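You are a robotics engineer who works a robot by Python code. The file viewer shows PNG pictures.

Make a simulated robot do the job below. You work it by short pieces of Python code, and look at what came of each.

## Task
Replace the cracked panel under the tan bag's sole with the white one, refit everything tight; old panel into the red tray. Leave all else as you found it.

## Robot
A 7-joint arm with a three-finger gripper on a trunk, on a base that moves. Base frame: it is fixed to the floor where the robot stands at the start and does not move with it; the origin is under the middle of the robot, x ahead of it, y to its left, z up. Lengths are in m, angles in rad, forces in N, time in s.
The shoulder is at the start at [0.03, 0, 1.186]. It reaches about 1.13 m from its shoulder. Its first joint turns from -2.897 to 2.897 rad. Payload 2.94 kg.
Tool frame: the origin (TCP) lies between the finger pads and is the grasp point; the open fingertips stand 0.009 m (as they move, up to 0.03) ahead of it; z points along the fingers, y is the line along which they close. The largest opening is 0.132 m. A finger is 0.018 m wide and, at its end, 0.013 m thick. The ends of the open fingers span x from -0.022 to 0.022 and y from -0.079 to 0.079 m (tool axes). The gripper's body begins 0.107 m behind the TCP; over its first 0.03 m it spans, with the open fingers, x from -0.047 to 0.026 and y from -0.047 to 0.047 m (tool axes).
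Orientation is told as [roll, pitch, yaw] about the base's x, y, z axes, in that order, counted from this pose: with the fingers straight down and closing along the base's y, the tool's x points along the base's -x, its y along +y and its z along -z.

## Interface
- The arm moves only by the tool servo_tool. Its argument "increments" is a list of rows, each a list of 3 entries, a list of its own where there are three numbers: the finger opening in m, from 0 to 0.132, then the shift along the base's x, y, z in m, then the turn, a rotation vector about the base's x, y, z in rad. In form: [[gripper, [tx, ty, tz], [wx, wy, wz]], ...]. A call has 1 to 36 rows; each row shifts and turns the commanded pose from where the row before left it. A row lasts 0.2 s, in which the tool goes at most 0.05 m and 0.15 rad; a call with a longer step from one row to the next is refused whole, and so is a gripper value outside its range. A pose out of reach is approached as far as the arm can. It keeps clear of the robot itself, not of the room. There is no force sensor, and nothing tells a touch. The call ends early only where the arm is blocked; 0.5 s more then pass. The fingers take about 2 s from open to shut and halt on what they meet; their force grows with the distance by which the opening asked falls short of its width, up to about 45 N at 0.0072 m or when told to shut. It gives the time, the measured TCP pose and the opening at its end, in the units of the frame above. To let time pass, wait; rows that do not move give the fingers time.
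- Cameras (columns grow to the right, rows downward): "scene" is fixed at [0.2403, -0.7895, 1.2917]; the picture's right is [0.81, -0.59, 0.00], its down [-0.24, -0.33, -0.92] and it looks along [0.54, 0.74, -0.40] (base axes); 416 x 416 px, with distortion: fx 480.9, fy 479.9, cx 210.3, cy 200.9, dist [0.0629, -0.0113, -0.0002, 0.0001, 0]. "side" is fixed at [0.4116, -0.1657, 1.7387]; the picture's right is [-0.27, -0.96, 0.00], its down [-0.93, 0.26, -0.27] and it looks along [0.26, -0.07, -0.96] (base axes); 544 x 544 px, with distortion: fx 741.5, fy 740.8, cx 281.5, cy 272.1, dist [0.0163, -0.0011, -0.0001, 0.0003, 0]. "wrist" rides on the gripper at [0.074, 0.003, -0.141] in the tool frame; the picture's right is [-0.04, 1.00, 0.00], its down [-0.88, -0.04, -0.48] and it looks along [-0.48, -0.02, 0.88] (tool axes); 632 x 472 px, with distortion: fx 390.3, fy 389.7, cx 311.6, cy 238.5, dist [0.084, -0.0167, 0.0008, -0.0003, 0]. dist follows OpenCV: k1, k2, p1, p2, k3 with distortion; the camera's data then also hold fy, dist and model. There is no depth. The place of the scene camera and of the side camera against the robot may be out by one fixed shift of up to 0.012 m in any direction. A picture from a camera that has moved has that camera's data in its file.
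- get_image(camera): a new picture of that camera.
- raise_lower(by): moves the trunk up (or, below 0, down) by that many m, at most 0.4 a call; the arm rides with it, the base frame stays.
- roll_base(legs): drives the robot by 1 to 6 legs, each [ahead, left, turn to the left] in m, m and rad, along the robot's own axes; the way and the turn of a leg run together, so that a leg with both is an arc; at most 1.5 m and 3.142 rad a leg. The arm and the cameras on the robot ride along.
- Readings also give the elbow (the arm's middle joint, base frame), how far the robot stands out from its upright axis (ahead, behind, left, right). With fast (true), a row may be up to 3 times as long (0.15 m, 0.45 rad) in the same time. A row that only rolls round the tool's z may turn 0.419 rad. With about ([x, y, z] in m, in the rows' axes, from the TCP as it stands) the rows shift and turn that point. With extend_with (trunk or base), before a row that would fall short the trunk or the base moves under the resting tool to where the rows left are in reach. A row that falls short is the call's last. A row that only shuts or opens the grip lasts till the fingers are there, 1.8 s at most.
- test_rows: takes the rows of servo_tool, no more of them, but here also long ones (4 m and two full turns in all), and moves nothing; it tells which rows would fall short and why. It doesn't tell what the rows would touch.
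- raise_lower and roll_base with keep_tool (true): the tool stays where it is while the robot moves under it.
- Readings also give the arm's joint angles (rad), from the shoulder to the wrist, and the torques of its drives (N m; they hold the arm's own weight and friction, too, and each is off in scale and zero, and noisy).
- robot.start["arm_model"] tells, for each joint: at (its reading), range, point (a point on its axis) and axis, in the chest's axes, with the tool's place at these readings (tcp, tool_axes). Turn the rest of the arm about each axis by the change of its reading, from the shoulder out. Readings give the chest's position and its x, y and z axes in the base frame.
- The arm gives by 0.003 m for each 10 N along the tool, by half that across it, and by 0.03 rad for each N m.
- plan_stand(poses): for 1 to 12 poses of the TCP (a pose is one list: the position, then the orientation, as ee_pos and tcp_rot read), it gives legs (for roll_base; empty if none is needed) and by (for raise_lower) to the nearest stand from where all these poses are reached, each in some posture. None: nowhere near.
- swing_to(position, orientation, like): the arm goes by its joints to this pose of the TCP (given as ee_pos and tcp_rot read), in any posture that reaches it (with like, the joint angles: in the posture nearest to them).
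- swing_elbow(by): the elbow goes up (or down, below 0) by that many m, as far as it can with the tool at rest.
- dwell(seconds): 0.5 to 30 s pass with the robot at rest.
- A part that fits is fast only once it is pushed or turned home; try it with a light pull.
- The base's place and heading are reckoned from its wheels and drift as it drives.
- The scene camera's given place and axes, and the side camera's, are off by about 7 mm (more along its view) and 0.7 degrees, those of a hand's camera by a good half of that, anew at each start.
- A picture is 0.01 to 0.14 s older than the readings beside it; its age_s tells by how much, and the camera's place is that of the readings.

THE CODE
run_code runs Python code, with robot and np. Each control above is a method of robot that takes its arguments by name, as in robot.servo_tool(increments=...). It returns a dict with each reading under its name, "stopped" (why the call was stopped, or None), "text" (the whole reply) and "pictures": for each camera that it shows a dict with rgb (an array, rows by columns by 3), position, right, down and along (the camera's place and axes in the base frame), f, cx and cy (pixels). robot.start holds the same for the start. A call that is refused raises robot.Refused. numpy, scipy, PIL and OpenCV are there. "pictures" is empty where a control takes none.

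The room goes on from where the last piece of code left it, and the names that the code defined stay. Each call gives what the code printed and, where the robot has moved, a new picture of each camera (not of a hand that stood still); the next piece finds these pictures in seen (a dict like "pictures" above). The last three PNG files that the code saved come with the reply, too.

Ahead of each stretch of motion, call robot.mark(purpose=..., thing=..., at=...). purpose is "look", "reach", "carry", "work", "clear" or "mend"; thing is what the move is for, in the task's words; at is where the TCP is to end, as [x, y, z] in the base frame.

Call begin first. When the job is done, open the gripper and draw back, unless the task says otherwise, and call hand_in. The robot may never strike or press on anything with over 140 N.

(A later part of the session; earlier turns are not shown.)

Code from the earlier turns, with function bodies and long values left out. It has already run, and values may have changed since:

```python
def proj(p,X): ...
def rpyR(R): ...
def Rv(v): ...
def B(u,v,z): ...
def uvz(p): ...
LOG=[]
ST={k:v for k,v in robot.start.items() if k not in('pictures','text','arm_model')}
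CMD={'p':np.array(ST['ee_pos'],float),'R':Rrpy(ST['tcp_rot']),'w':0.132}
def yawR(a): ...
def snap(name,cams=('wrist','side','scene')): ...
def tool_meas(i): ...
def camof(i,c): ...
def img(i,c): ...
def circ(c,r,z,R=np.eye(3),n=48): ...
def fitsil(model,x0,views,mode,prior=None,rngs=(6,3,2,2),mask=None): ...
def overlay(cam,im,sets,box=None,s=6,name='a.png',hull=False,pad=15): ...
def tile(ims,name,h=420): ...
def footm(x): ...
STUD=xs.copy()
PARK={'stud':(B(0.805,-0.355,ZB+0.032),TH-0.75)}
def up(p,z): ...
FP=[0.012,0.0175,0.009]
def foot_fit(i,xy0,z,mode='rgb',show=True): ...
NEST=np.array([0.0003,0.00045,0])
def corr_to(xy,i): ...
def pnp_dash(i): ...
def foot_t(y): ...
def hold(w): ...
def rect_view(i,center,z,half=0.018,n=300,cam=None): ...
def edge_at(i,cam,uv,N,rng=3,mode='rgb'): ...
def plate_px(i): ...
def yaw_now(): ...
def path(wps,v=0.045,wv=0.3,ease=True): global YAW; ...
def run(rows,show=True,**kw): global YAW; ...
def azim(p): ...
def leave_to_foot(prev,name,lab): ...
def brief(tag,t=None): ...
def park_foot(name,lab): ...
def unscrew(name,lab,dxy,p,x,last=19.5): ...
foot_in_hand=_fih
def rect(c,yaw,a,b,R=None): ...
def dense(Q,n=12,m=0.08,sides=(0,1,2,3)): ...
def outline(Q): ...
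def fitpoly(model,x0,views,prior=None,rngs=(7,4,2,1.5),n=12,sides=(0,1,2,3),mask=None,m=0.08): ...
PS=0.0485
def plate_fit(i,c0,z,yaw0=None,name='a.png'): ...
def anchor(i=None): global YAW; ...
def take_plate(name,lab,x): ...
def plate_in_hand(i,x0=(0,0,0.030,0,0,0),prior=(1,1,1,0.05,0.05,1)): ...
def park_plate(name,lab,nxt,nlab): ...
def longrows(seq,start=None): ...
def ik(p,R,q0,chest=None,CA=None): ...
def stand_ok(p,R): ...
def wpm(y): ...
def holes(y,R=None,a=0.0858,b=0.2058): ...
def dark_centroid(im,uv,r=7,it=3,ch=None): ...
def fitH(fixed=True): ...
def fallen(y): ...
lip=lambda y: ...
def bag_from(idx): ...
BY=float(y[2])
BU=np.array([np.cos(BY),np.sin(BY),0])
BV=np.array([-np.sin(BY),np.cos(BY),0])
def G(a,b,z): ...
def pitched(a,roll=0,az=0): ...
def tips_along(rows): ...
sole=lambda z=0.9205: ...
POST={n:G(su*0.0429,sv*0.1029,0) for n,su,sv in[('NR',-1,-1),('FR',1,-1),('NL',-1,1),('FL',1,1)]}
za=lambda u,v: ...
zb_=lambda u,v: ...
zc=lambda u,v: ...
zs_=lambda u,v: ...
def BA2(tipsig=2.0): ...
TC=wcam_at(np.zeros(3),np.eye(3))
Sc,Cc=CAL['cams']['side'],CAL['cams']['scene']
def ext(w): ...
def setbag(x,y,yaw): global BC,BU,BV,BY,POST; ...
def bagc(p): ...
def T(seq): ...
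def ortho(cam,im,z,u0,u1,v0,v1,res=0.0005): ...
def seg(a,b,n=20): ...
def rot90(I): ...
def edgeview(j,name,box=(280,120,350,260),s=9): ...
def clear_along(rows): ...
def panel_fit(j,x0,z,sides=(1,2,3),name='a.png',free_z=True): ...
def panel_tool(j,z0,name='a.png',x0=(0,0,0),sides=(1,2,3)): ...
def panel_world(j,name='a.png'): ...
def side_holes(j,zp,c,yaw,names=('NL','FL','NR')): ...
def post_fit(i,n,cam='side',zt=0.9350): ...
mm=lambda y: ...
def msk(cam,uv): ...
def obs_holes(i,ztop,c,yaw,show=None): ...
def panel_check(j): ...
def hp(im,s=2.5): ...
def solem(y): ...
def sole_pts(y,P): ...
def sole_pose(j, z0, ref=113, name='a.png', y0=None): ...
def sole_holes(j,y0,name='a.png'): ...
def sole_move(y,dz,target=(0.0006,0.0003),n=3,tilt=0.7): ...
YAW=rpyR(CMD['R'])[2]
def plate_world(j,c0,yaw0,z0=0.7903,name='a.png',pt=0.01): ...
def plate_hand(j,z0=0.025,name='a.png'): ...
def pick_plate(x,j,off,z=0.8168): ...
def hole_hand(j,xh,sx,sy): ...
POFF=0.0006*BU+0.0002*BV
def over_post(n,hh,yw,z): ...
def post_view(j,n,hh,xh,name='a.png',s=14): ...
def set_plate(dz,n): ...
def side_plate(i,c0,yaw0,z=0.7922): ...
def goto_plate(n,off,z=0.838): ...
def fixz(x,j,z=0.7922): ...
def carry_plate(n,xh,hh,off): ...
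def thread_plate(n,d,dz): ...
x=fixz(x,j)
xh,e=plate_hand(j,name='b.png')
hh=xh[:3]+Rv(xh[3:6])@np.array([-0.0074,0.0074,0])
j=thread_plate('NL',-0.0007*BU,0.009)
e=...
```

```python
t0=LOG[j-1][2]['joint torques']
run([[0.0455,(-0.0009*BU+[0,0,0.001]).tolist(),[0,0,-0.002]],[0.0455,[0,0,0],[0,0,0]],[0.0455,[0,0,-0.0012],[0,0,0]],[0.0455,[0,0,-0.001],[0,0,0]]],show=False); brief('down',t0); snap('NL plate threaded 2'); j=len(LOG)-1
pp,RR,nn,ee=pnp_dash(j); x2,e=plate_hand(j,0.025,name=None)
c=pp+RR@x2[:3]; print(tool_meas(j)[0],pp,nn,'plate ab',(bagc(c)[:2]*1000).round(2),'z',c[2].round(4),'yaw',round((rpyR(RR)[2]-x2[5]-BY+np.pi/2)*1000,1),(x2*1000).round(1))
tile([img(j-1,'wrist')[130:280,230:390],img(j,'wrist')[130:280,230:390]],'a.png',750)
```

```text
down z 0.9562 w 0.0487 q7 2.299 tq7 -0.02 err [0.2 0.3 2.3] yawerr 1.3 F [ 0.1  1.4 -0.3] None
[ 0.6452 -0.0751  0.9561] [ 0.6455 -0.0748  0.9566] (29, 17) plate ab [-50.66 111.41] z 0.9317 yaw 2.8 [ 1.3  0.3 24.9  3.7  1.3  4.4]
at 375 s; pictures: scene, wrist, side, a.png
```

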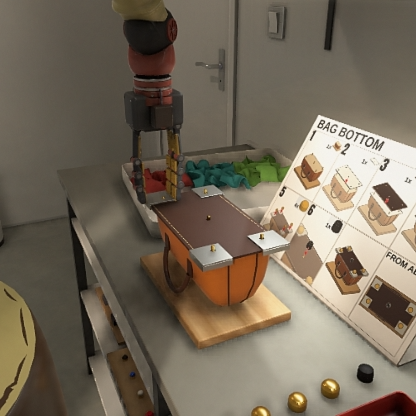

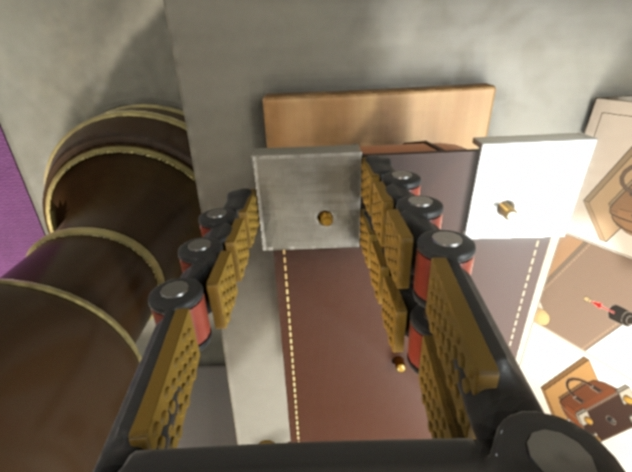

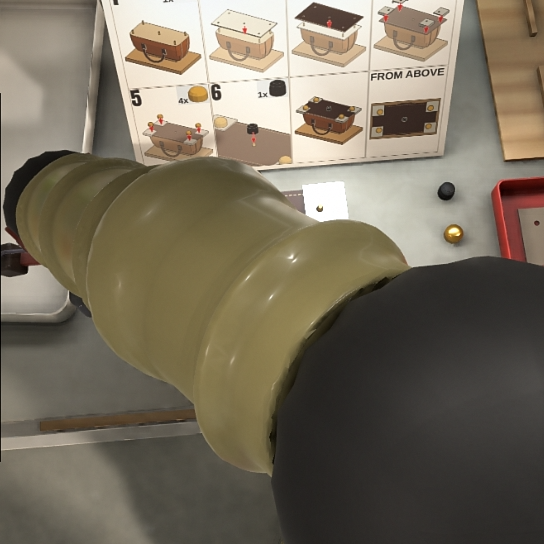

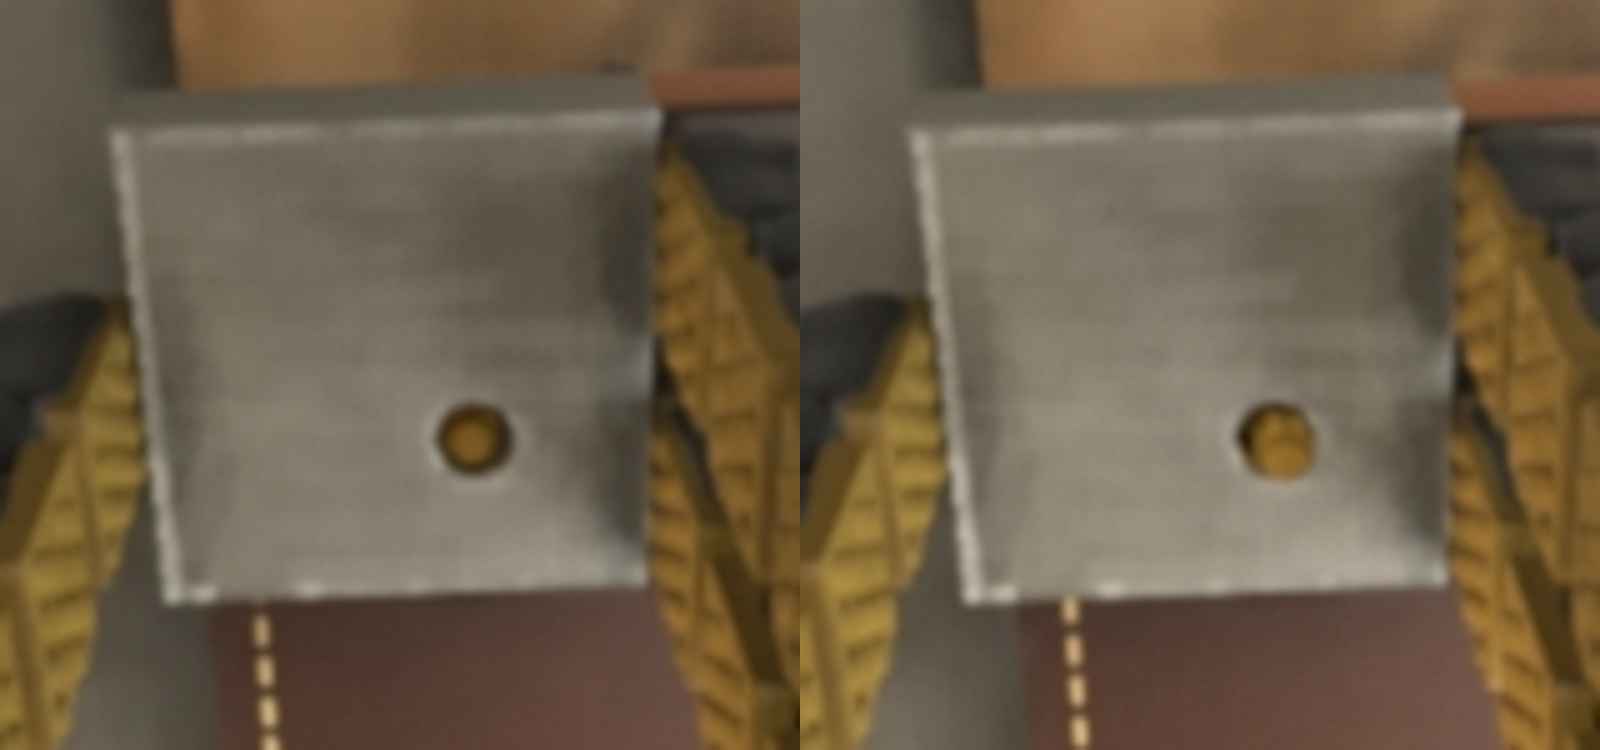

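```python
xs=set_plate(0.0037,'NL')
for i,l in enumerate(LOG[:83]):
    st=l[2]; print(i,l[0],'t',st['time'],'z',tool_meas(i)[0][2].round(4),'cz',st['cmdp'][2].round(4) if 'cmdp' in st else '', 'w',st['gripper_width'],'q7',st['joint angles'][6],'tq7',st['joint torques'][6])
print(FP,STUD)
```

```text
set z 0.9523 w 0.0487 q7 2.295 tq7 -0.03 err [1.4 1.2 2.1] yawerr 1.3 F [ 1.1 -0.9 -0.9] None
NL ab [-49.9 111.9] z 0.9269 yaw,tilt [-3.9 -0.   0.6] 0.06545572859067761
0 start t 0.0 z 1.1111 cz  w 0.132 q7 0.131 tq7 0.02
1 stand t 3.1 z 1.1107 cz 1.111 w 0.132 q7 0.133 tq7 -0.07
2 hover stud t 5.3 z 1.0194 cz 1.02 w 0.0507 q7 0.508 tq7 -0.08
3 at stud t 6.5 z 0.953 cz 0.9525 w 0.0364 q7 0.506 tq7 -0.12
4 stud gripped t 8.0 z 0.9532 cz 0.9525 w 0.0211 q7 0.506 tq7 -0.1
5 stud pull t 8.6 z 0.9532 cz 0.9565 w 0.0211 q7 0.51 tq7 -0.07
6 stud turn t 9.7 z 0.954 cz 0.9545 w 0.0211 q7 0.105 tq7 0.02
7 stud lift t 10.4 z 0.9575 cz 0.9585 w 0.0211 q7 0.106 tq7 -0.02
8 over stud park t 13.3 z 0.9308 cz 0.9305 w 0.0211 q7 0.702 tq7 -0.06
9 stud down t 14.9 z 0.81 cz 0.8108 w 0.0211 q7 0.709 tq7 0.0
10 stud released t 16.3 z 0.81 cz 0.8088 w 0.0381 q7 0.707 tq7 -0.02
11 over NR t 18.8 z 0.9806 cz 0.98 w 0.0401 q7 0.567 tq7 -0.01
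12 NR gripped t 21.1 z 0.9557 cz 0.9536 w 0.0239 q7 0.576 tq7 0.11
13 NR turned t 22.1 z 0.9562 cz 0.9536 w 0.0237 q7 0.162 tq7 -0.03
14 NR pulled t 22.4 z 0.9562 cz 0.9566 w 0.0237 q7 0.162 tq7 0.06
15 NR pulled 2 t 22.8 z 0.9562 cz 0.9596 w 0.0237 q7 0.162 tq7 -0.12
16 NR turn 2 t 23.8 z 0.9562 cz 0.9596 w 0.0237 q7 -0.45 tq7 -0.08
17 NR pull 3 t 24.6 z 0.9574 cz 0.9626 w 0.0237 q7 -0.456 tq7 -0.04
18 NR pull 4 t 25.4 z 0.9585 cz 0.9656 w 0.0237 q7 -0.454 tq7 -0.08
19 NR turn 3 t 27.0 z 0.9563 cz 0.9586 w 0.0237 q7 -1.634 tq7 -0.01
20 NR turn 4 t 28.2 z 0.9574 cz 0.9586 w 0.0237 q7 -2.882 tq7 0.0
21 NR wound back t 33.1 z 0.9585 cz 0.9586 w 0.0338 q7 2.873 tq7 -0.14
22 NR regrip t 34.8 z 0.9581 cz 0.9578 w 0.0241 q7 2.875 tq7 -0.06
23 NR turn t 36.2 z 0.9586 cz 0.9598 w 0.0241 q7 0.941 tq7 0.09
24 NR turn t 37.7 z 0.9586 cz 0.9602 w 0.0241 q7 -0.97 tq7 0.0
25 NR turn t 39.1 z 0.9589 cz 0.9606 w 0.0241 q7 -2.882 tq7 -0.07
26 NR open 2 t 39.9 z 0.9609 cz 0.9606 w 0.0334 q7 -2.883 tq7 0.05
27 NR wound back 2 t 43.2 z 0.9597 cz 0.9594 w 0.0334 q7 2.873 tq7 -0.06
28 NR regrip t 44.0 z 0.9587 cz 0.9586 w 0.0246 q7 2.871 tq7 -0.1
29 NR turn t 45.5 z 0.9593 cz 0.9607 w 0.0246 q7 0.948 tq7 -0.09
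30 NR turn t 46.9 z 0.9599 cz 0.961 w 0.0246 q7 -0.997 tq7 -0.02
31 NR turn t 48.3 z 0.9599 cz 0.9613 w 0.0246 q7 -2.887 tq7 -0.19
32 NR try t 48.6 z 0.9599 cz 0.9633 w 0.0246 q7 -2.887 tq7 -0.13
33 NR wound back 3 t 53.0 z 0.9603 cz 0.9601 w 0.0338 q7 2.876 tq7 0.0
34 NR regrip t 54.9 z 0.9605 cz 0.9596 w 0.0237 q7 2.859 tq7 -0.08
35 NR turn t 56.4 z 0.9596 cz 0.962 w 0.0237 q7 0.937 tq7 0.07
36 NR turn t 57.7 z 0.96 cz 0.9623 w 0.0237 q7 -0.974 tq7 -0.01
37 NR turn t 59.5 z 0.9636 cz 0.9626 w 0.0237 q7 -2.882 tq7 0.06
38 NR foot down t 65.2 z 0.8111 cz 0.8108 w 0.0237 q7 -0.068 tq7 -0.01
39 near right brass foot released t 66.1 z 0.8119 cz 0.8108 w 0.0357 q7 -0.058 tq7 -0.06
40 over FR t 69.4 z 0.9798 cz 0.98 w 0.0395 q7 1.915 tq7 -0.02
41 FR grip t 72.4 z 0.9569 cz 0.9574 w 0.0239 q7 1.906 tq7 0.02
42 FR turned t 75.2 z 0.9585 cz 0.9582 w 0.0239 q7 -2.859 tq7 -0.06
43 FR wound t 79.5 z 0.9587 cz 0.9582 w 0.0341 q7 2.861 tq7 -0.06
44 FR grip t 81.4 z 0.9583 cz 0.9582 w 0.0239 q7 2.861 tq7 0.09
45 FR turned t 84.7 z 0.9589 cz 0.9591 w 0.0239 q7 -2.855 tq7 -0.12
46 FR wound t 88.8 z 0.9602 cz 0.9591 w 0.0338 q7 2.869 tq7 -0.06
47 FR grip t 90.2 z 0.9599 cz 0.9591 w 0.0239 q7 2.876 tq7 -0.08
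48 FR turned t 93.4 z 0.961 cz 0.96 w 0.0239 q7 -2.876 tq7 0.02
49 FR wound t 97.6 z 0.9615 cz 0.96 w 0.0338 q7 2.852 tq7 -0.05
50 FR grip t 98.6 z 0.9621 cz 0.96 w 0.0243 q7 2.85 tq7 0.08
51 FR turned t 100.6 z 0.9642 cz 0.9625 w 0.0243 q7 -0.445 tq7 0.02
52 FR foot down t 103.8 z 0.8149 cz 0.8138 w 0.0243 q7 -0.061 tq7 -0.03
53 far right brass foot released t 104.6 z 0.8158 cz 0.8138 w 0.0361 q7 -0.058 tq7 0.02
54 over NL t 108.0 z 0.9819 cz 0.98 w 0.0401 q7 1.913 tq7 0.02
55 NL grip t 110.8 z 0.956 cz 0.9549 w 0.024 q7 1.902 tq7 -0.04
56 NL turned t 113.7 z 0.9573 cz 0.9555 w 0.024 q7 -2.868 tq7 -0.01
57 NL wound t 117.6 z 0.9568 cz 0.9555 w 0.0341 q7 2.875 tq7 0.03
58 NL grip t 119.3 z 0.957 cz 0.9555 w 0.0239 q7 2.868 tq7 0.04
59 NL turned t 122.6 z 0.9566 cz 0.9561 w 0.0238 q7 -2.871 tq7 -0.06
60 NL wound t 126.6 z 0.9571 cz 0.9561 w 0.0334 q7 2.866 tq7 0.08
61 NL grip t 127.8 z 0.9578 cz 0.9561 w 0.0245 q7 2.866 tq7 -0.01
62 NL turned t 131.0 z 0.9576 cz 0.9568 w 0.0245 q7 -2.871 tq7 0.05
63 NL wound t 134.9 z 0.9562 cz 0.9563 w 0.034 q7 2.862 tq7 0.05
64 NL grip t 136.7 z 0.9565 cz 0.9563 w 0.0239 q7 2.855 tq7 0.01
65 NL turned t 138.9 z 0.9602 cz 0.9587 w 0.0239 q7 -0.449 tq7 0.04
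66 NL foot down t 143.1 z 0.8102 cz 0.8084 w 0.0239 q7 -0.082 tq7 -0.04
67 near left brass foot released t 144.0 z 0.8099 cz 0.8084 w 0.0357 q7 -0.077 tq7 0.01
68 over FL t 147.5 z 0.9825 cz 0.98 w 0.0396 q7 1.908 tq7 -0.11
69 FL grip t 149.5 z 0.9557 cz 0.9568 w 0.0241 q7 1.906 tq7 0.02
70 FL turned t 152.6 z 0.9561 cz 0.9574 w 0.024 q7 -2.862 tq7 -0.07
71 FL wound t 156.5 z 0.9552 cz 0.9574 w 0.034 q7 2.864 tq7 -0.04
72 FL grip t 157.5 z 0.9571 cz 0.9574 w 0.0246 q7 2.852 tq7 0.04
73 FL turned t 160.7 z 0.957 cz 0.958 w 0.0246 q7 -2.866 tq7 -0.05
74 FL wound t 164.8 z 0.9561 cz 0.958 w 0.0338 q7 2.873 tq7 0.03
75 FL grip t 166.3 z 0.9554 cz 0.958 w 0.0235 q7 2.857 tq7 -0.05
76 FL turned t 169.6 z 0.957 cz 0.9587 w 0.0235 q7 -2.852 tq7 -0.01
77 FL wound t 173.6 z 0.956 cz 0.9587 w 0.0335 q7 2.868 tq7 0.04
78 FL grip t 175.3 z 0.9554 cz 0.9587 w 0.0237 q7 2.871 tq7 0.02
79 FL turned t 177.6 z 0.9585 cz 0.9611 w 0.0237 q7 -0.447 tq7 0.02
80 FL foot down t 181.6 z 0.8093 cz 0.809 w 0.0237 q7 -0.091 tq7 -0.02
81 FL released t 182.6 z 0.8098 cz 0.809 w 0.0359 q7 -0.087 tq7 0.06
82 over FR plate t 185.3 z 0.9746 cz 0.975 w 0.0617 q7 0.283 tq7 -0.05
[0.012, 0.0175, 0.009] [ 0.6772 -0.191   0.9207  0.0109  0.0182  0.0083]
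at 377 s; pictures: scene, wrist, side, c.png
```

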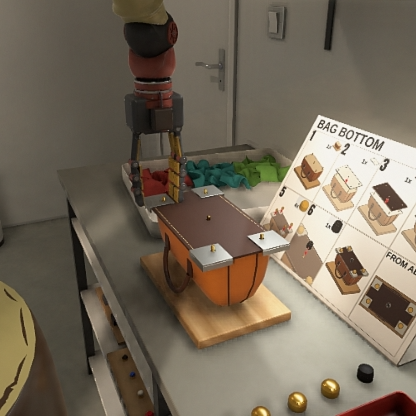

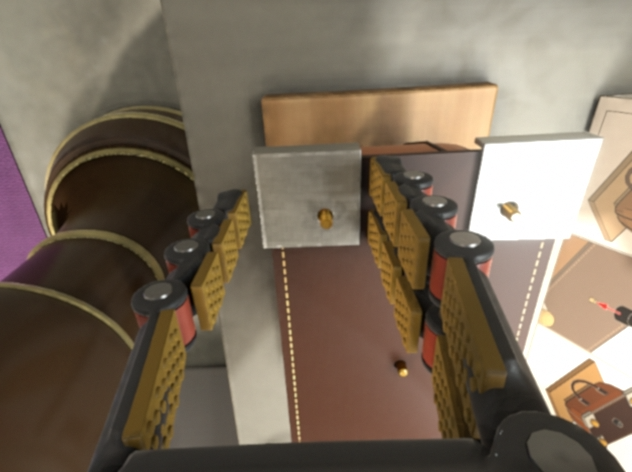

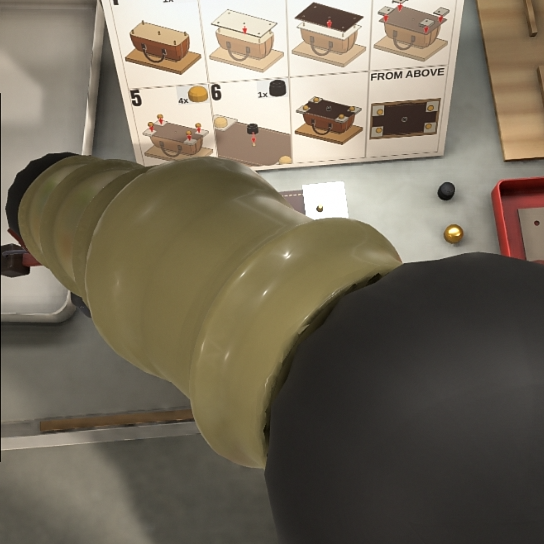

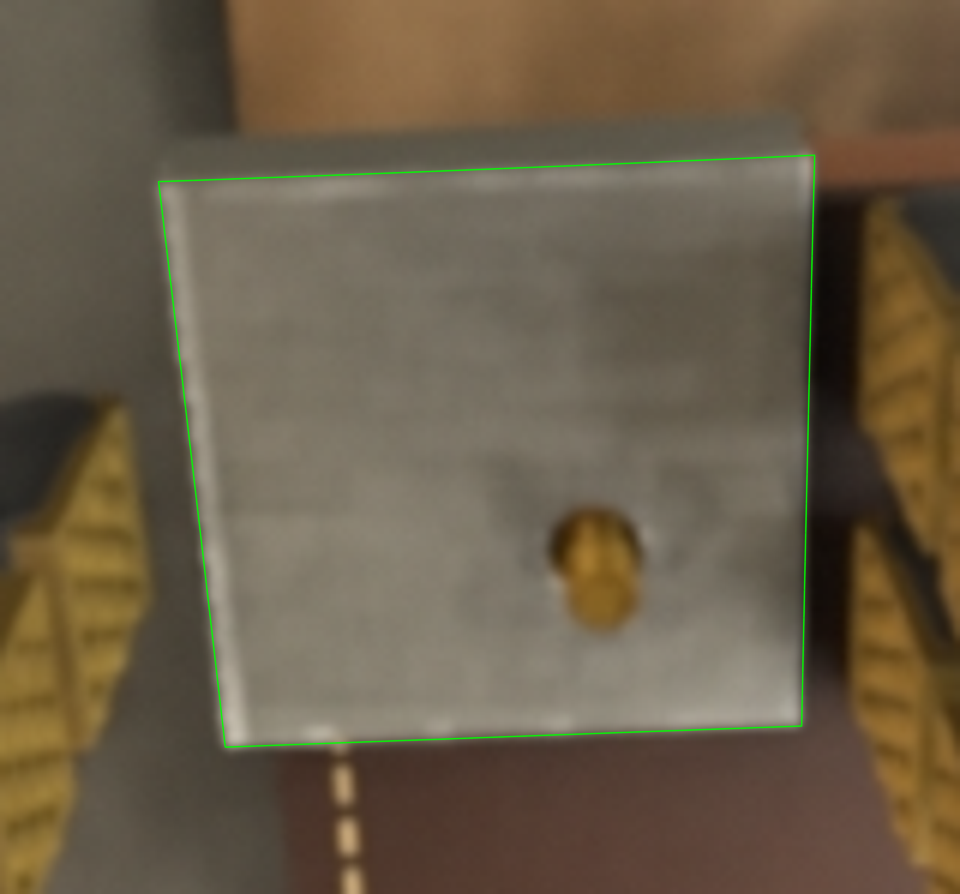

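```python
idx={l[0]:i for i,l in enumerate(LOG)}
PL={};PD={};ims=[]
for n in ('FL','FR','NR','NL'):
    i=idx[n+' plate set']; c=camof(i,'wrist')
    x,e=plate_world(i,tool_meas(i)[0],BY,z0=0.926,name=None,pt=0.001); x=fixz(x,i,0.9262); PL[n]=x
    m=lambda y:np.vstack([circ([y[0],y[1],0],0.003,0.9262),circ([y[0],y[1],0],0.003,0.9335),circ([y[0],y[1],0],0.002,0.9345)])
    up_=proj(c,up(POST[n],0.9262)[None])[0]
    q,e=fitsil(m,(POST[n]+POFF)[:2],[(c,img(i,'wrist'))],'gold',rngs=(3,2,1.5))
    PD[n]=np.r_[q-x[:2],0]
    pp,RR,nn,ee=pnp_dash(i); d=pp-tool_meas(i)[0]
    print(n,'post-plate',(PD[n]@np.c_[BU,BV]*1000).round(2),'post-POST',((np.r_[q,0]-POST[n])@np.c_[BU,BV]*1000).round(2),'stitch corr',(d@np.c_[BU,BV,[0,0,1]]*1000).round(2),nn,round(e,2))
    ims.append(overlay(c,img(i,'wrist'),[m(q)],hull=True,s=14,pad=8,name=None))
tile(ims,'a.png',420)
FT={};ims=[]
for n in ('NR','FR','NL','FL'):
    m=lambda y:footm(np.r_[y[:2],0.7812,0.012,FP[1:]])
    q,e=fitsil(m,PARK[n][0][:2],[(Sc,img(148,'side'))],'gold',rngs=(4,2,2)); FT[n]=q; print(n,q,PARK[n][0],e)
    ims.append(overlay(Sc,img(148,'side'),[m(q)],hull=True,s=10,pad=8,name=None))
tile(ims,'b.png',320)
```

```text
FL post-plate [-7.5  -8.17] post-POST [1.16 0.22] stitch corr [-0.08 -1.1   0.47] (8, 9) 0.24
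FR post-plate [-8.04  7.04] post-POST [0.28 0.7 ] stitch corr [ 0.12 -0.38  0.22] (0, 19) 0.19
NR post-plate [6.85 7.75] post-POST [-0.84 -0.91] stitch corr [0.95 0.45 0.03] (19, 18) 0.25
NL post-plate [ 7.47 -6.89] post-POST [0.44 1.81] stitch corr [-0.28 -0.5  -0.46] (29, 20) 0.33
NR [ 0.6662 -0.4859] [ 0.6663 -0.4857  0.8115] 0.39781280026052457
FR [ 0.613  -0.4764] [ 0.6129 -0.4766  0.8143] 0.35498012235822785
NL [ 0.5584 -0.4658] [ 0.5591 -0.4668  0.8099] 0.3569093404860837
FL [ 0.5055 -0.4559] [ 0.5065 -0.4566  0.8088] 0.4069940871225608
at 377 s; pictures: a.png, b.png
```

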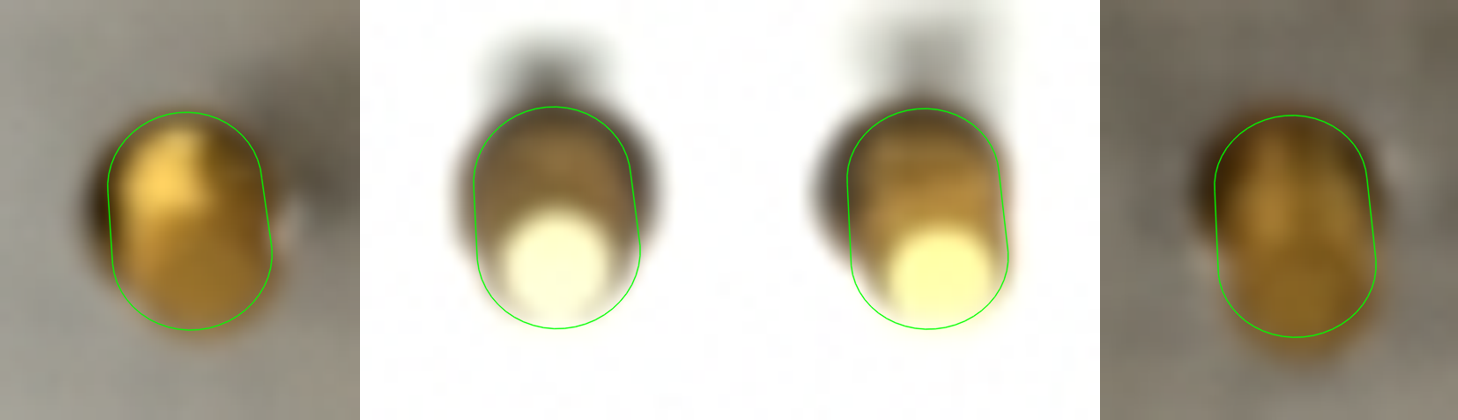

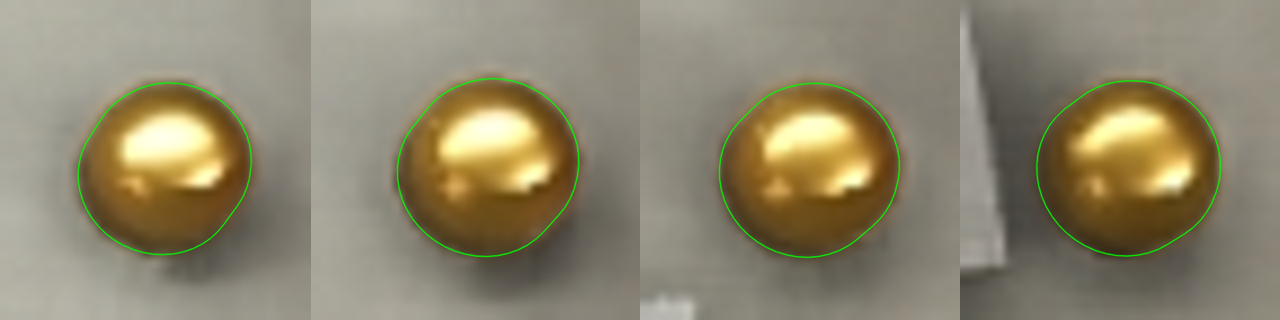

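```python
PD={'FL':-0.0075*BU-0.0079*BV,'FR':-0.0079*BU+0.00705*BV,'NR':0.0071*BU+0.00785*BV,'NL':0.0075*BU-0.0073*BV}
LAB={'NR':'near right brass foot','FR':'far right brass foot','NL':'near left brass foot','FL':'far left brass foot'}
def goto_foot(n,yw,z=0.832):
    c=np.r_[FT[n],z]-yawR(yw)@NEST; p0=CMD['p'].copy(); u,v,_=uvz(c); y0=YAW
    robot.mark(purpose="reach",thing=LAB[n],at=up(c,0.8115).tolist())
    w0=CMD['w']
    rows=path([(up(p0,0.986),None,w0,0.015),(B(0.2*uvz(p0)[0]+0.8*u,-0.30,0.988),y0+0.75*(yw-y0),0.036),(up(c,0.90),yw,0.036),(c,yw,0.036,0.03)])
    run(rows); snap('over foot '+n); j=len(LOG)-1
    x,e=foot_fit(j,FT[n],0.7812); print(x,e,FT[n]); return x,j
x,j=goto_foot('NR',BY+np.pi/2)
```

```text
t 383.3 pos [0.6682, -0.4856, 0.8346] uvz [ 0.7461 -0.3544  0.8346] rot [-0.002, 0.005, 1.389] w 0.0363 stop None 
  q [0.037, 0.454, 0.552, 1.756, -0.009, 0.374, -1.614] tq [0.06, -21.39, -22.47, -5.32, 0.02, -0.29, -0.05]
  meas-cmd mm [1.5484 0.0404 2.6   ] mrad [-5.2779 -1.0696 -2.4781]
[ 0.6663 -0.486   0.012 ] 0.16774957498034837 [ 0.6662 -0.4859]
at 383 s; pictures: scene, wrist, side, a.png
```

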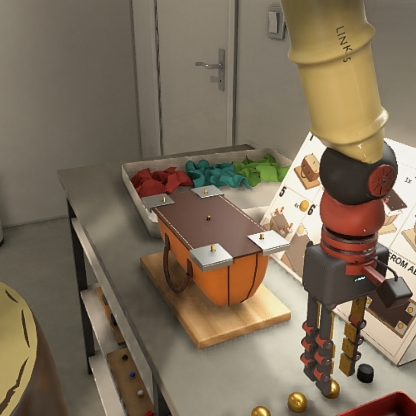

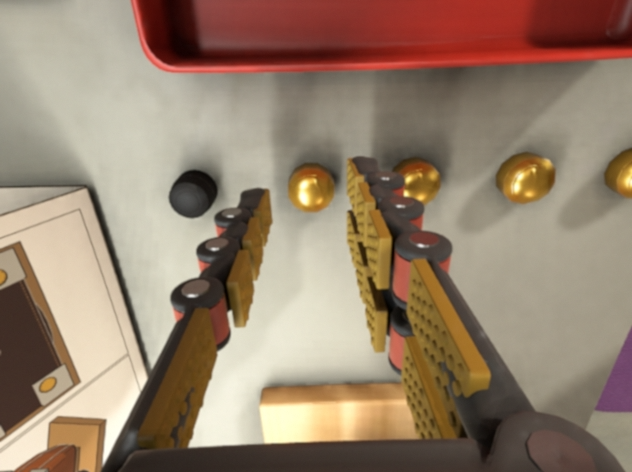

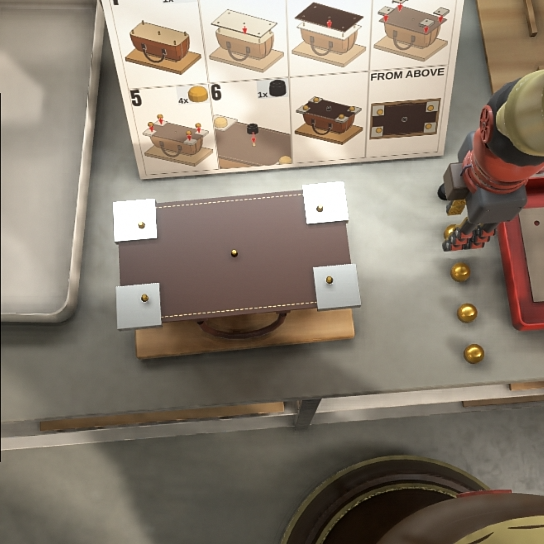

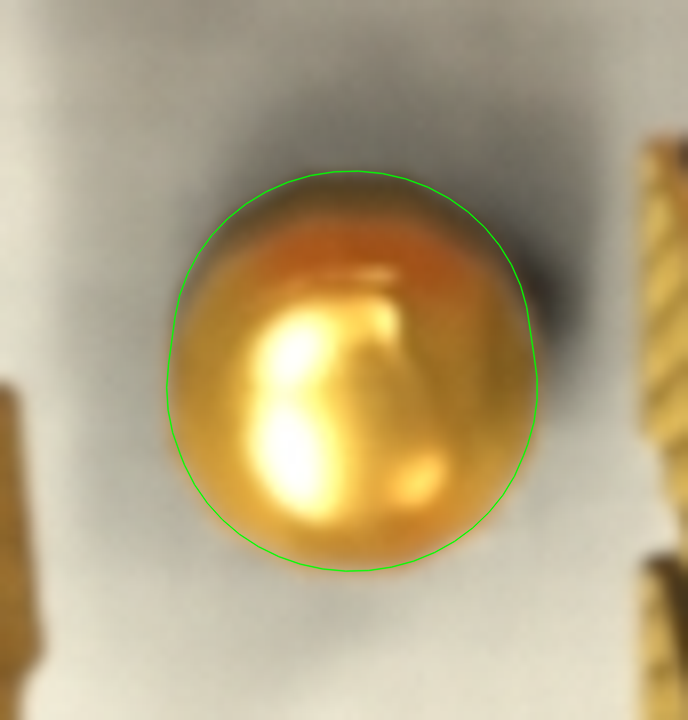

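```python
def foot_hand(j,z0=0.031,name=None):
    x,e=fitsil(lambda y:foot_t([y[0],y[1],y[2]]),[0.0003,0.0004,z0],[(TC,img(j,'wrist'))],'gold',prior=[0.0003,0.001,1],rngs=(5,3,2),mask=lambda uv,N:np.abs(N[:,1])>0.5)
    if name: overlay(TC,img(j,'wrist'),[foot_t(x)],hull=True,s=8,pad=20,name=name)
    return x,e
def pick_foot(n,x,j):
    d,p=corr_to(x,j); t=CMD['p']+d; t[2]=0.8118-(p[2]-CMD['p'][2])*0.8; print('corr',(d*1000).round(1),t[2])
    run(path([(up(t,t[2]+0.012),None,0.036,0.01),(t,None,0.036,0.007)])+[[0.015,[0,0,0],[0,0,0]]]+hold(0.015),show=False); brief('grip'); snap('foot gripped '+n); j=len(LOG)-1
    xf,e=foot_hand(j,name='b.png'); print('in hand',(xf*1000).round(2),e,'old fit',foot_in_hand(j,0.031)[0],'from bench',tool_meas(j)[0][2]-0.7812)
    return xf
def post_from(j,n,name='a.png'):
    c=camof(j,'wrist'); x0=PL[n]
    m=lambda y:rect([y[0],y[1],0.9262],y[2],PS+y[3],PS+y[3])
    def msk(cam,uv): return (uv[:,0]>np.interp(uv[:,1],[150,186,190,250,472],[200,200,280,285,280]))&(uv[:,0]<np.interp(uv[:,1],[140,152,156,472],[420,420,345,338]))
    x,e=fitpoly(m,[x0[0],x0[1],x0[3],0],[(c,img(j,'wrist'))],prior=[0.002,0.002,0.01,0.0003],n=20,mask=msk,rngs=(5,3,2,1.5))
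    overlay(c,img(j,'wrist'),[outline(m(x))],s=6,pad=20,name=name)
    return np.r_[x[:2],0]+PD[n],x,e
def foot_offset(j,n,xf):
    p,R=tool_meas(j); F=p+R@xf; P,x,e=post_from(j,n)
    pp,RR,nn,ee=pnp_dash(j); F2=pp+RR@xf; P2=POST[n]+0.0005*BU+0.00035*BV
    A=np.c_[BU,BV]
    print('foot-post by plate',((F-P)@A*1000).round(2),'fit',round(e,2),(x[2:]-[PL[n][3],0]).round(4),'| by stitches',((F2-P2)@A*1000).round(2),nn,'| by readings',((F-P2)@A*1000).round(2),'bottom z',F[2].round(4),F2[2].round(4))
    return up(F-P,0),up(F2-P2,0)
def carry_foot(n,xf):
    yw=azim(POST[n])+2.80; tgt=POST[n]+POFF-yawR(yw)@xf; tgt[2]=0.9365+xf[2]; p0=CMD['p'].copy(); y0=YAW
    robot.mark(purpose="carry",thing=LAB[n],at=up(tgt,0.96).tolist())
    u0,v0,_=uvz(p0);u1,v1,_=uvz(tgt)
    rows=path([(up(p0,0.845),None,0.015,0.02),(B(0.6*u0+0.4*u1,-0.32,0.95),y0+0.35*(yw-y0),0.015),(B(u1,-0.24,0.985),y0+(0.7 if v1<-0.1 else 0.5)*(yw-y0),0.015),(up(tgt,0.983),yw,0.015),(tgt,yw,0.015,0.008)])
    run(rows); snap('foot over post '+n); j=len(LOG)-1
    print('in hand now',(foot_hand(j,xf[2])[0]*1000).round(2))
    return j
xf=pick_foot('NR',x,j)
if 0.0225<ST['gripper_width']<0.0255:
    j=carry_foot('NR',xf); d1,d2=foot_offset(j,'NR',xf)
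```

```text
corr [-0.8 -0.3  0. ] 0.8095483714138724
grip z 0.8106 w 0.0237 q7 -1.609 tq7 -0.06 err [ 0.9 -0.4  1.1] yawerr -1.5 F  None
in hand [-2.52  0.27 37.23] 0.17406244724293174 old fit [0.0004 0.0319] from bench 0.029961479248020617
t 389.5 pos [0.621, -0.2856, 0.9757] uvz [ 0.6629 -0.1665  0.9757] rot [-0.001, 0.002, 2.975] w 0.0237 stop None 
  q [-0.379, 0.127, 0.482, 1.962, 0.0, 0.562, -2.794] tq [-0.34, -16.52, -22.1, -7.75, -0.08, -0.37, 0.03]
  meas-cmd mm [2.4449 0.3994 1.9698] mrad [ 0.6589 -2.1368 -4.1146]
in hand now [-2.95  0.26 38.3 ]
foot-post by plate [2.6  2.21] fit 0.22 [0.0026 0.0006] | by stitches [2.89 1.15] (23, 0) | by readings [2.45 1.09] bottom z 0.9379 0.9384
at 389 s; pictures: scene, wrist, side, b.png, a.png
```

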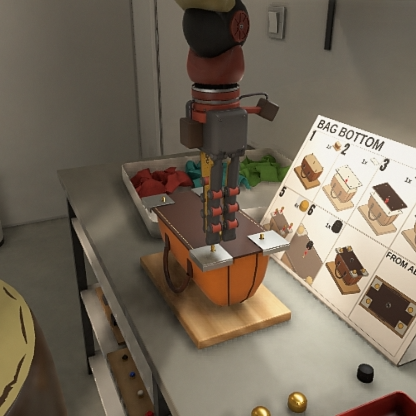

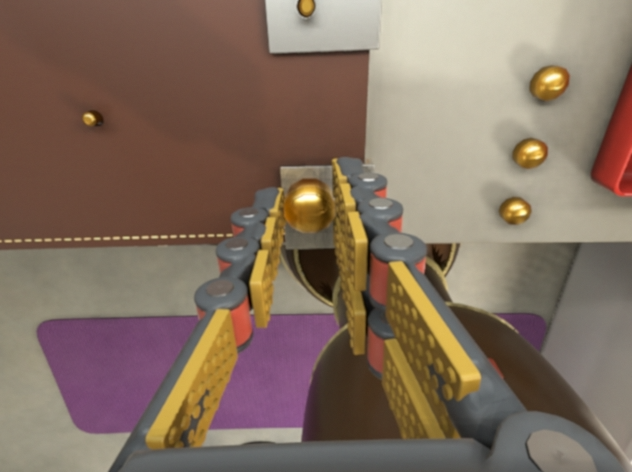

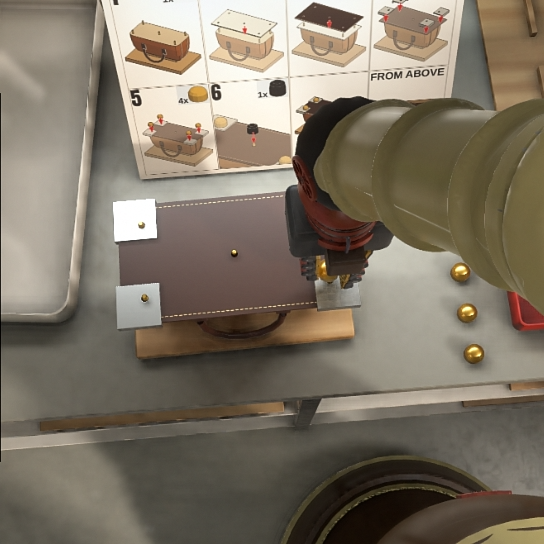

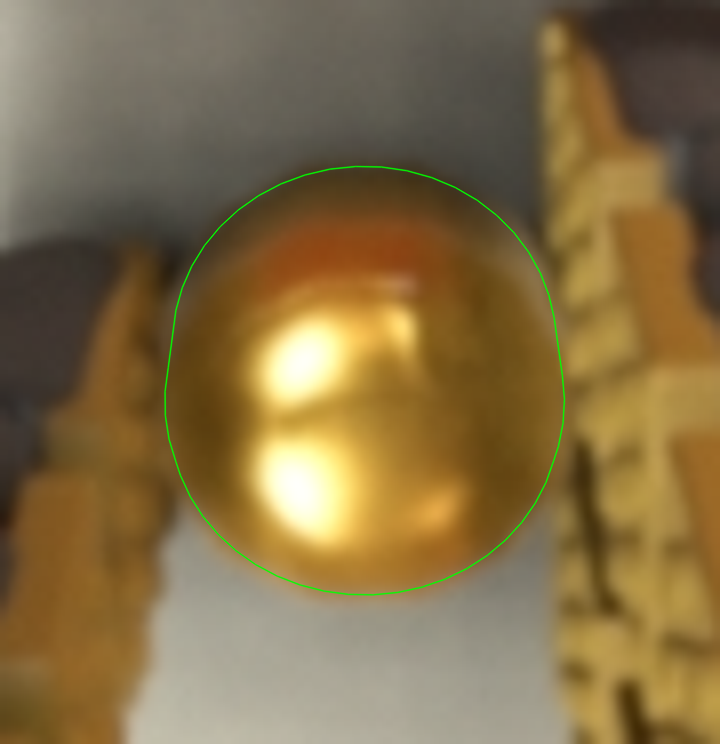

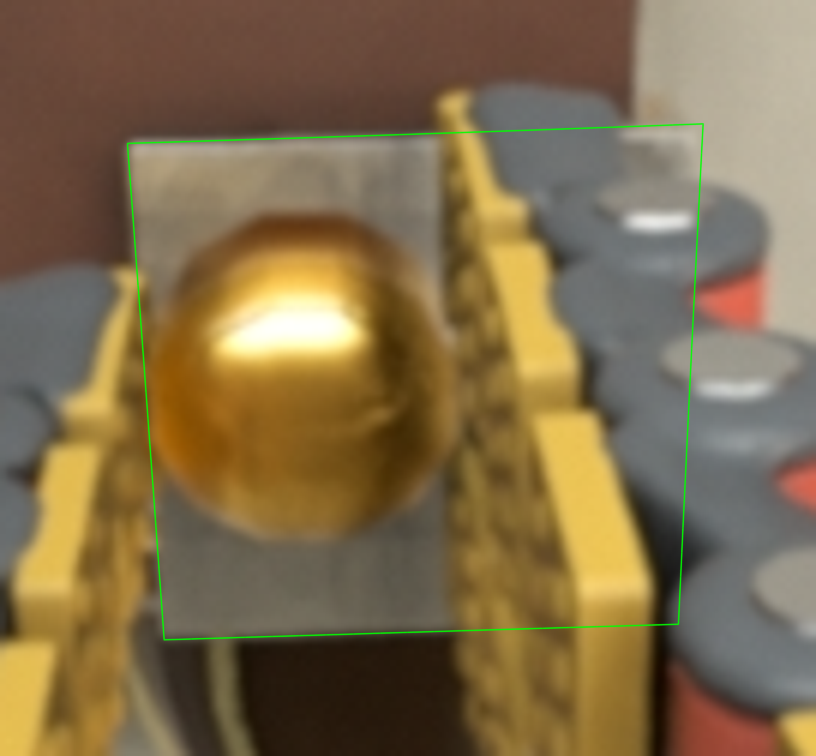

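```python
def foot_hand(j,z0,name=None):
    x,e=fitsil(lambda y:foot_t([y[0],y[1],z0]),[0.0003,0.0004],[(TC,img(j,'wrist'))],'rgb',prior=[1,0.001],rngs=(3,2,2),mask=lambda uv,N:np.abs(N[:,1])>0.5)
    x=np.r_[x,z0]
    if name: overlay(TC,img(j,'wrist'),[foot_t(x)],hull=True,s=8,pad=20,name=name)
    return x,e
print(foot_hand(j-1,0.030)); xf,e=foot_hand(j,0.030,'b.png'); print(xf,e)
d1,d2=foot_offset(j,'NR',xf)
p,R=tool_meas(j); F=p+R@xf
overlay(Cc,img(j,'scene'),[footm(np.r_[F,0.012,FP[1:]]),np.vstack([circ(POST['NR']+POFF,0.003,0.926),circ(POST['NR']+POFF,0.003,0.9345)])],hull=True,s=14,pad=15,name='c.png')
```

```text
(array([0.0009, 0.0006, 0.03  ]), np.float64(0.5386678057458454))
[0.0004 0.0004 0.03  ] 0.3942306285435251
foot-post by plate [5.53 2.13] fit 0.22 [0.0026 0.0006] | by stitches [5.82 1.06] (23, 0) | by readings [5.37 1.01] bottom z 0.9451 0.9456
at 389 s; pictures: b.png, a.png, c.png
```

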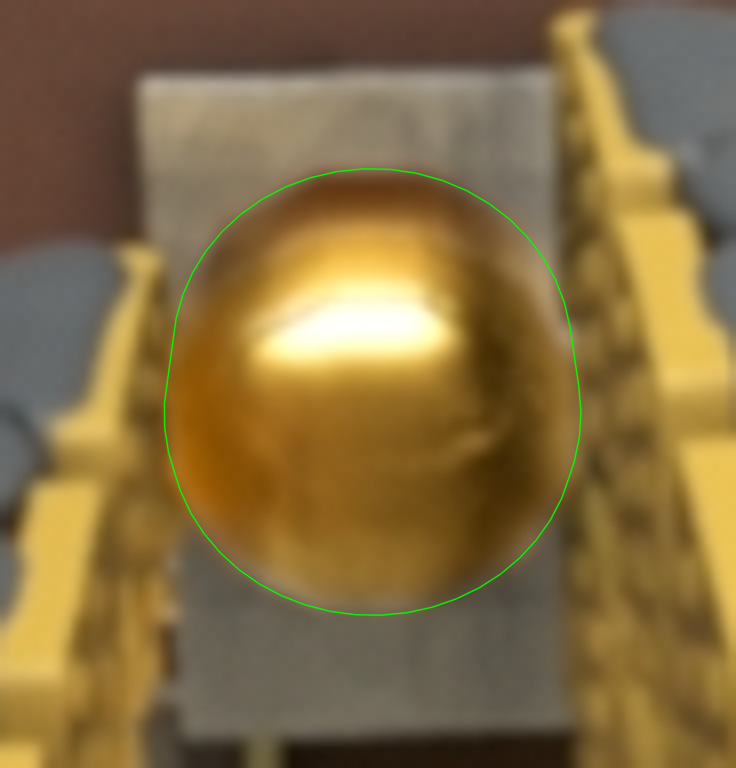

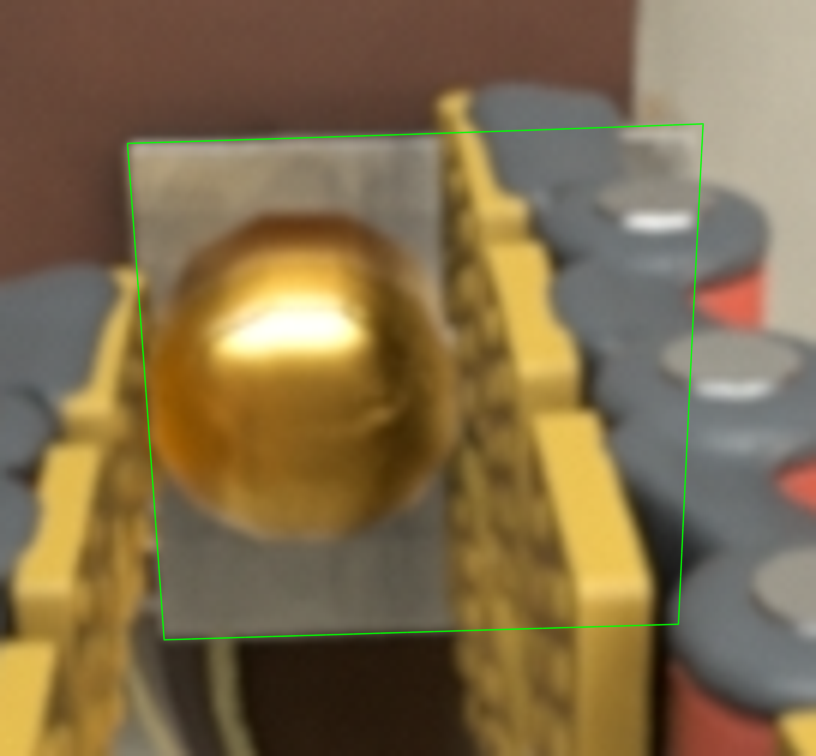

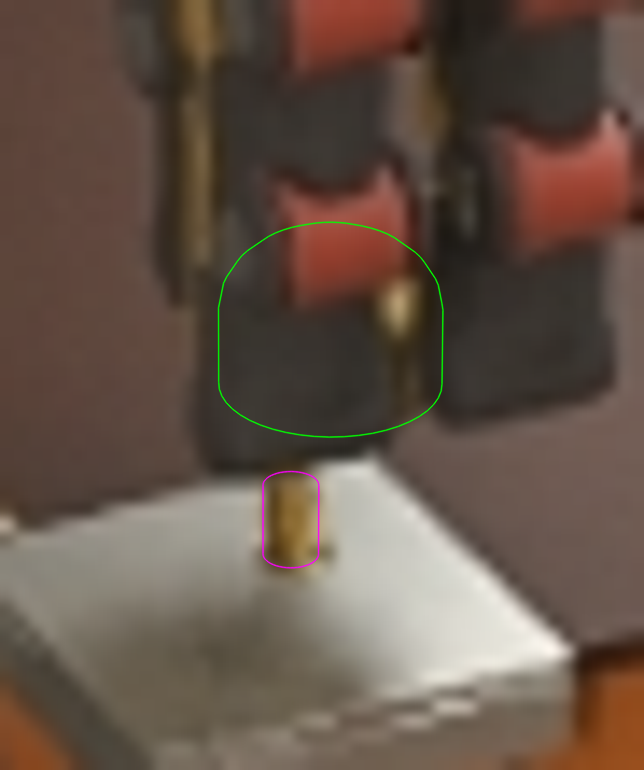

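```python
d=-0.0055*BU-0.002*BV
run([[0.015,(d*f+[0,0,-0.0025]).tolist(),[0,0,0]] for f in (0.5,0.35,0.15)]+hold(0.015),show=False); brief('low'); snap('foot low NR'); j=len(LOG)-1
d1,d2=foot_offset(j,'NR',xf)
```

```text
low z 0.9697 w 0.0237 q7 -2.796 tq7 -0.09 err [2.9 0.8 3.5] yawerr -4.1 F  None
foot-post by plate [ 0.23 -0.68] fit 0.14 [-0.0014  0.0009] | by stitches [ 0.05 -1.63] (24, 0) | by readings [-0.26 -1.32] bottom z 0.9391 0.9387
at 390 s; pictures: scene, wrist, side, a.png
```

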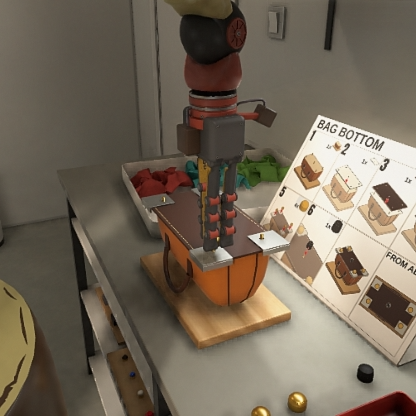

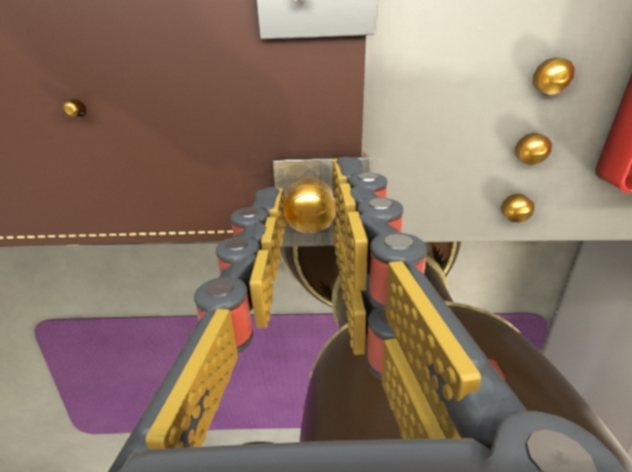

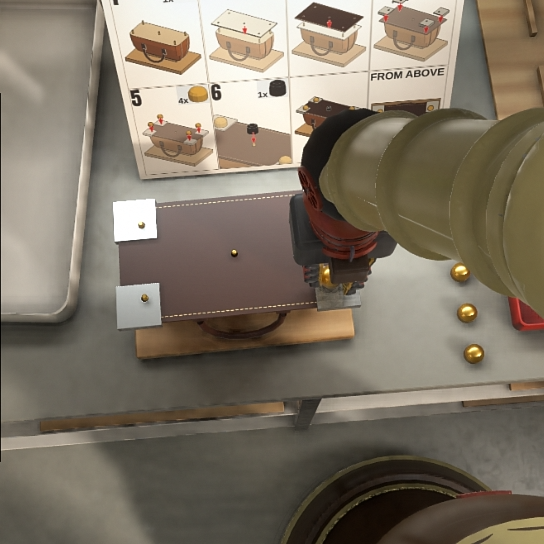

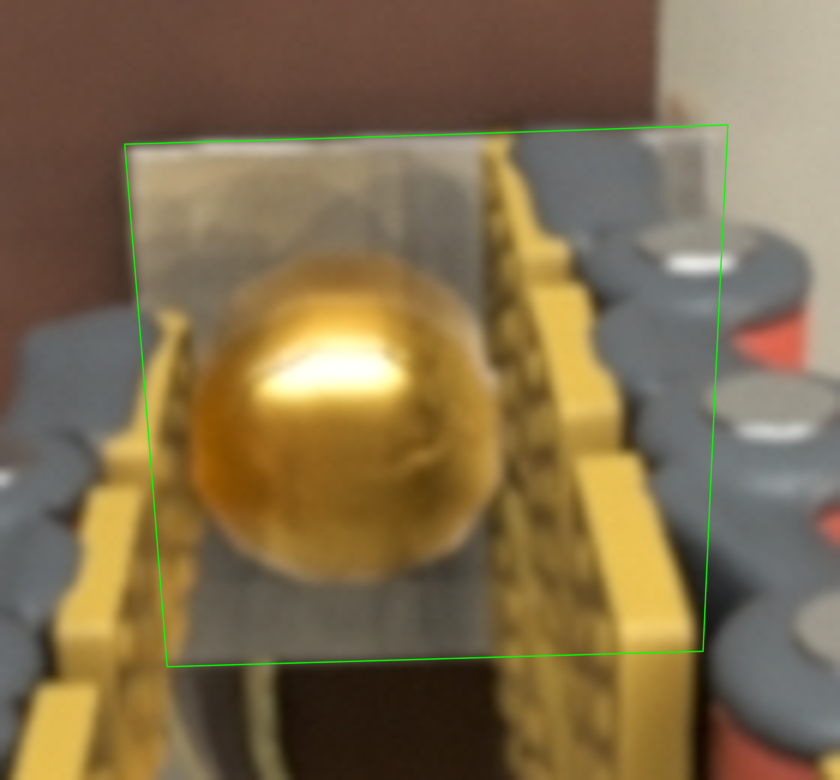

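```python
t0=ST['joint torques']
robot.mark(purpose="work",thing=LAB['NR']+": screw on",at=up(CMD['p'],0.9565).tolist())
run([[0.015,(0.0005*BV+[0,0,-0.002]).tolist(),[0,0,0]]]+[[0.015,[0,0,-0.002],[0,0,0]]]*3,show=False); brief('down',t0); snap('foot on tip NR'); j=len(LOG)-1
d1,d2=foot_offset(j,'NR',xf); print(foot_hand(j,0.030)[0])
```

```text
down z 0.9608 w 0.0237 q7 -2.794 tq7 0.01 err [ 2.1 -0.1  2.6] yawerr -4.1 F [-1.1  0.5 -3.2] None
foot-post by plate [0.81 0.48] fit 0.1 [-0.0043  0.0007] | by stitches [ 0.6  -0.27] (21, 0) | by readings [-0.56 -0.68] bottom z 0.9307 0.9303
[0.0004 0.0006 0.03  ]
at 392 s; pictures: scene, wrist, side, a.png
```

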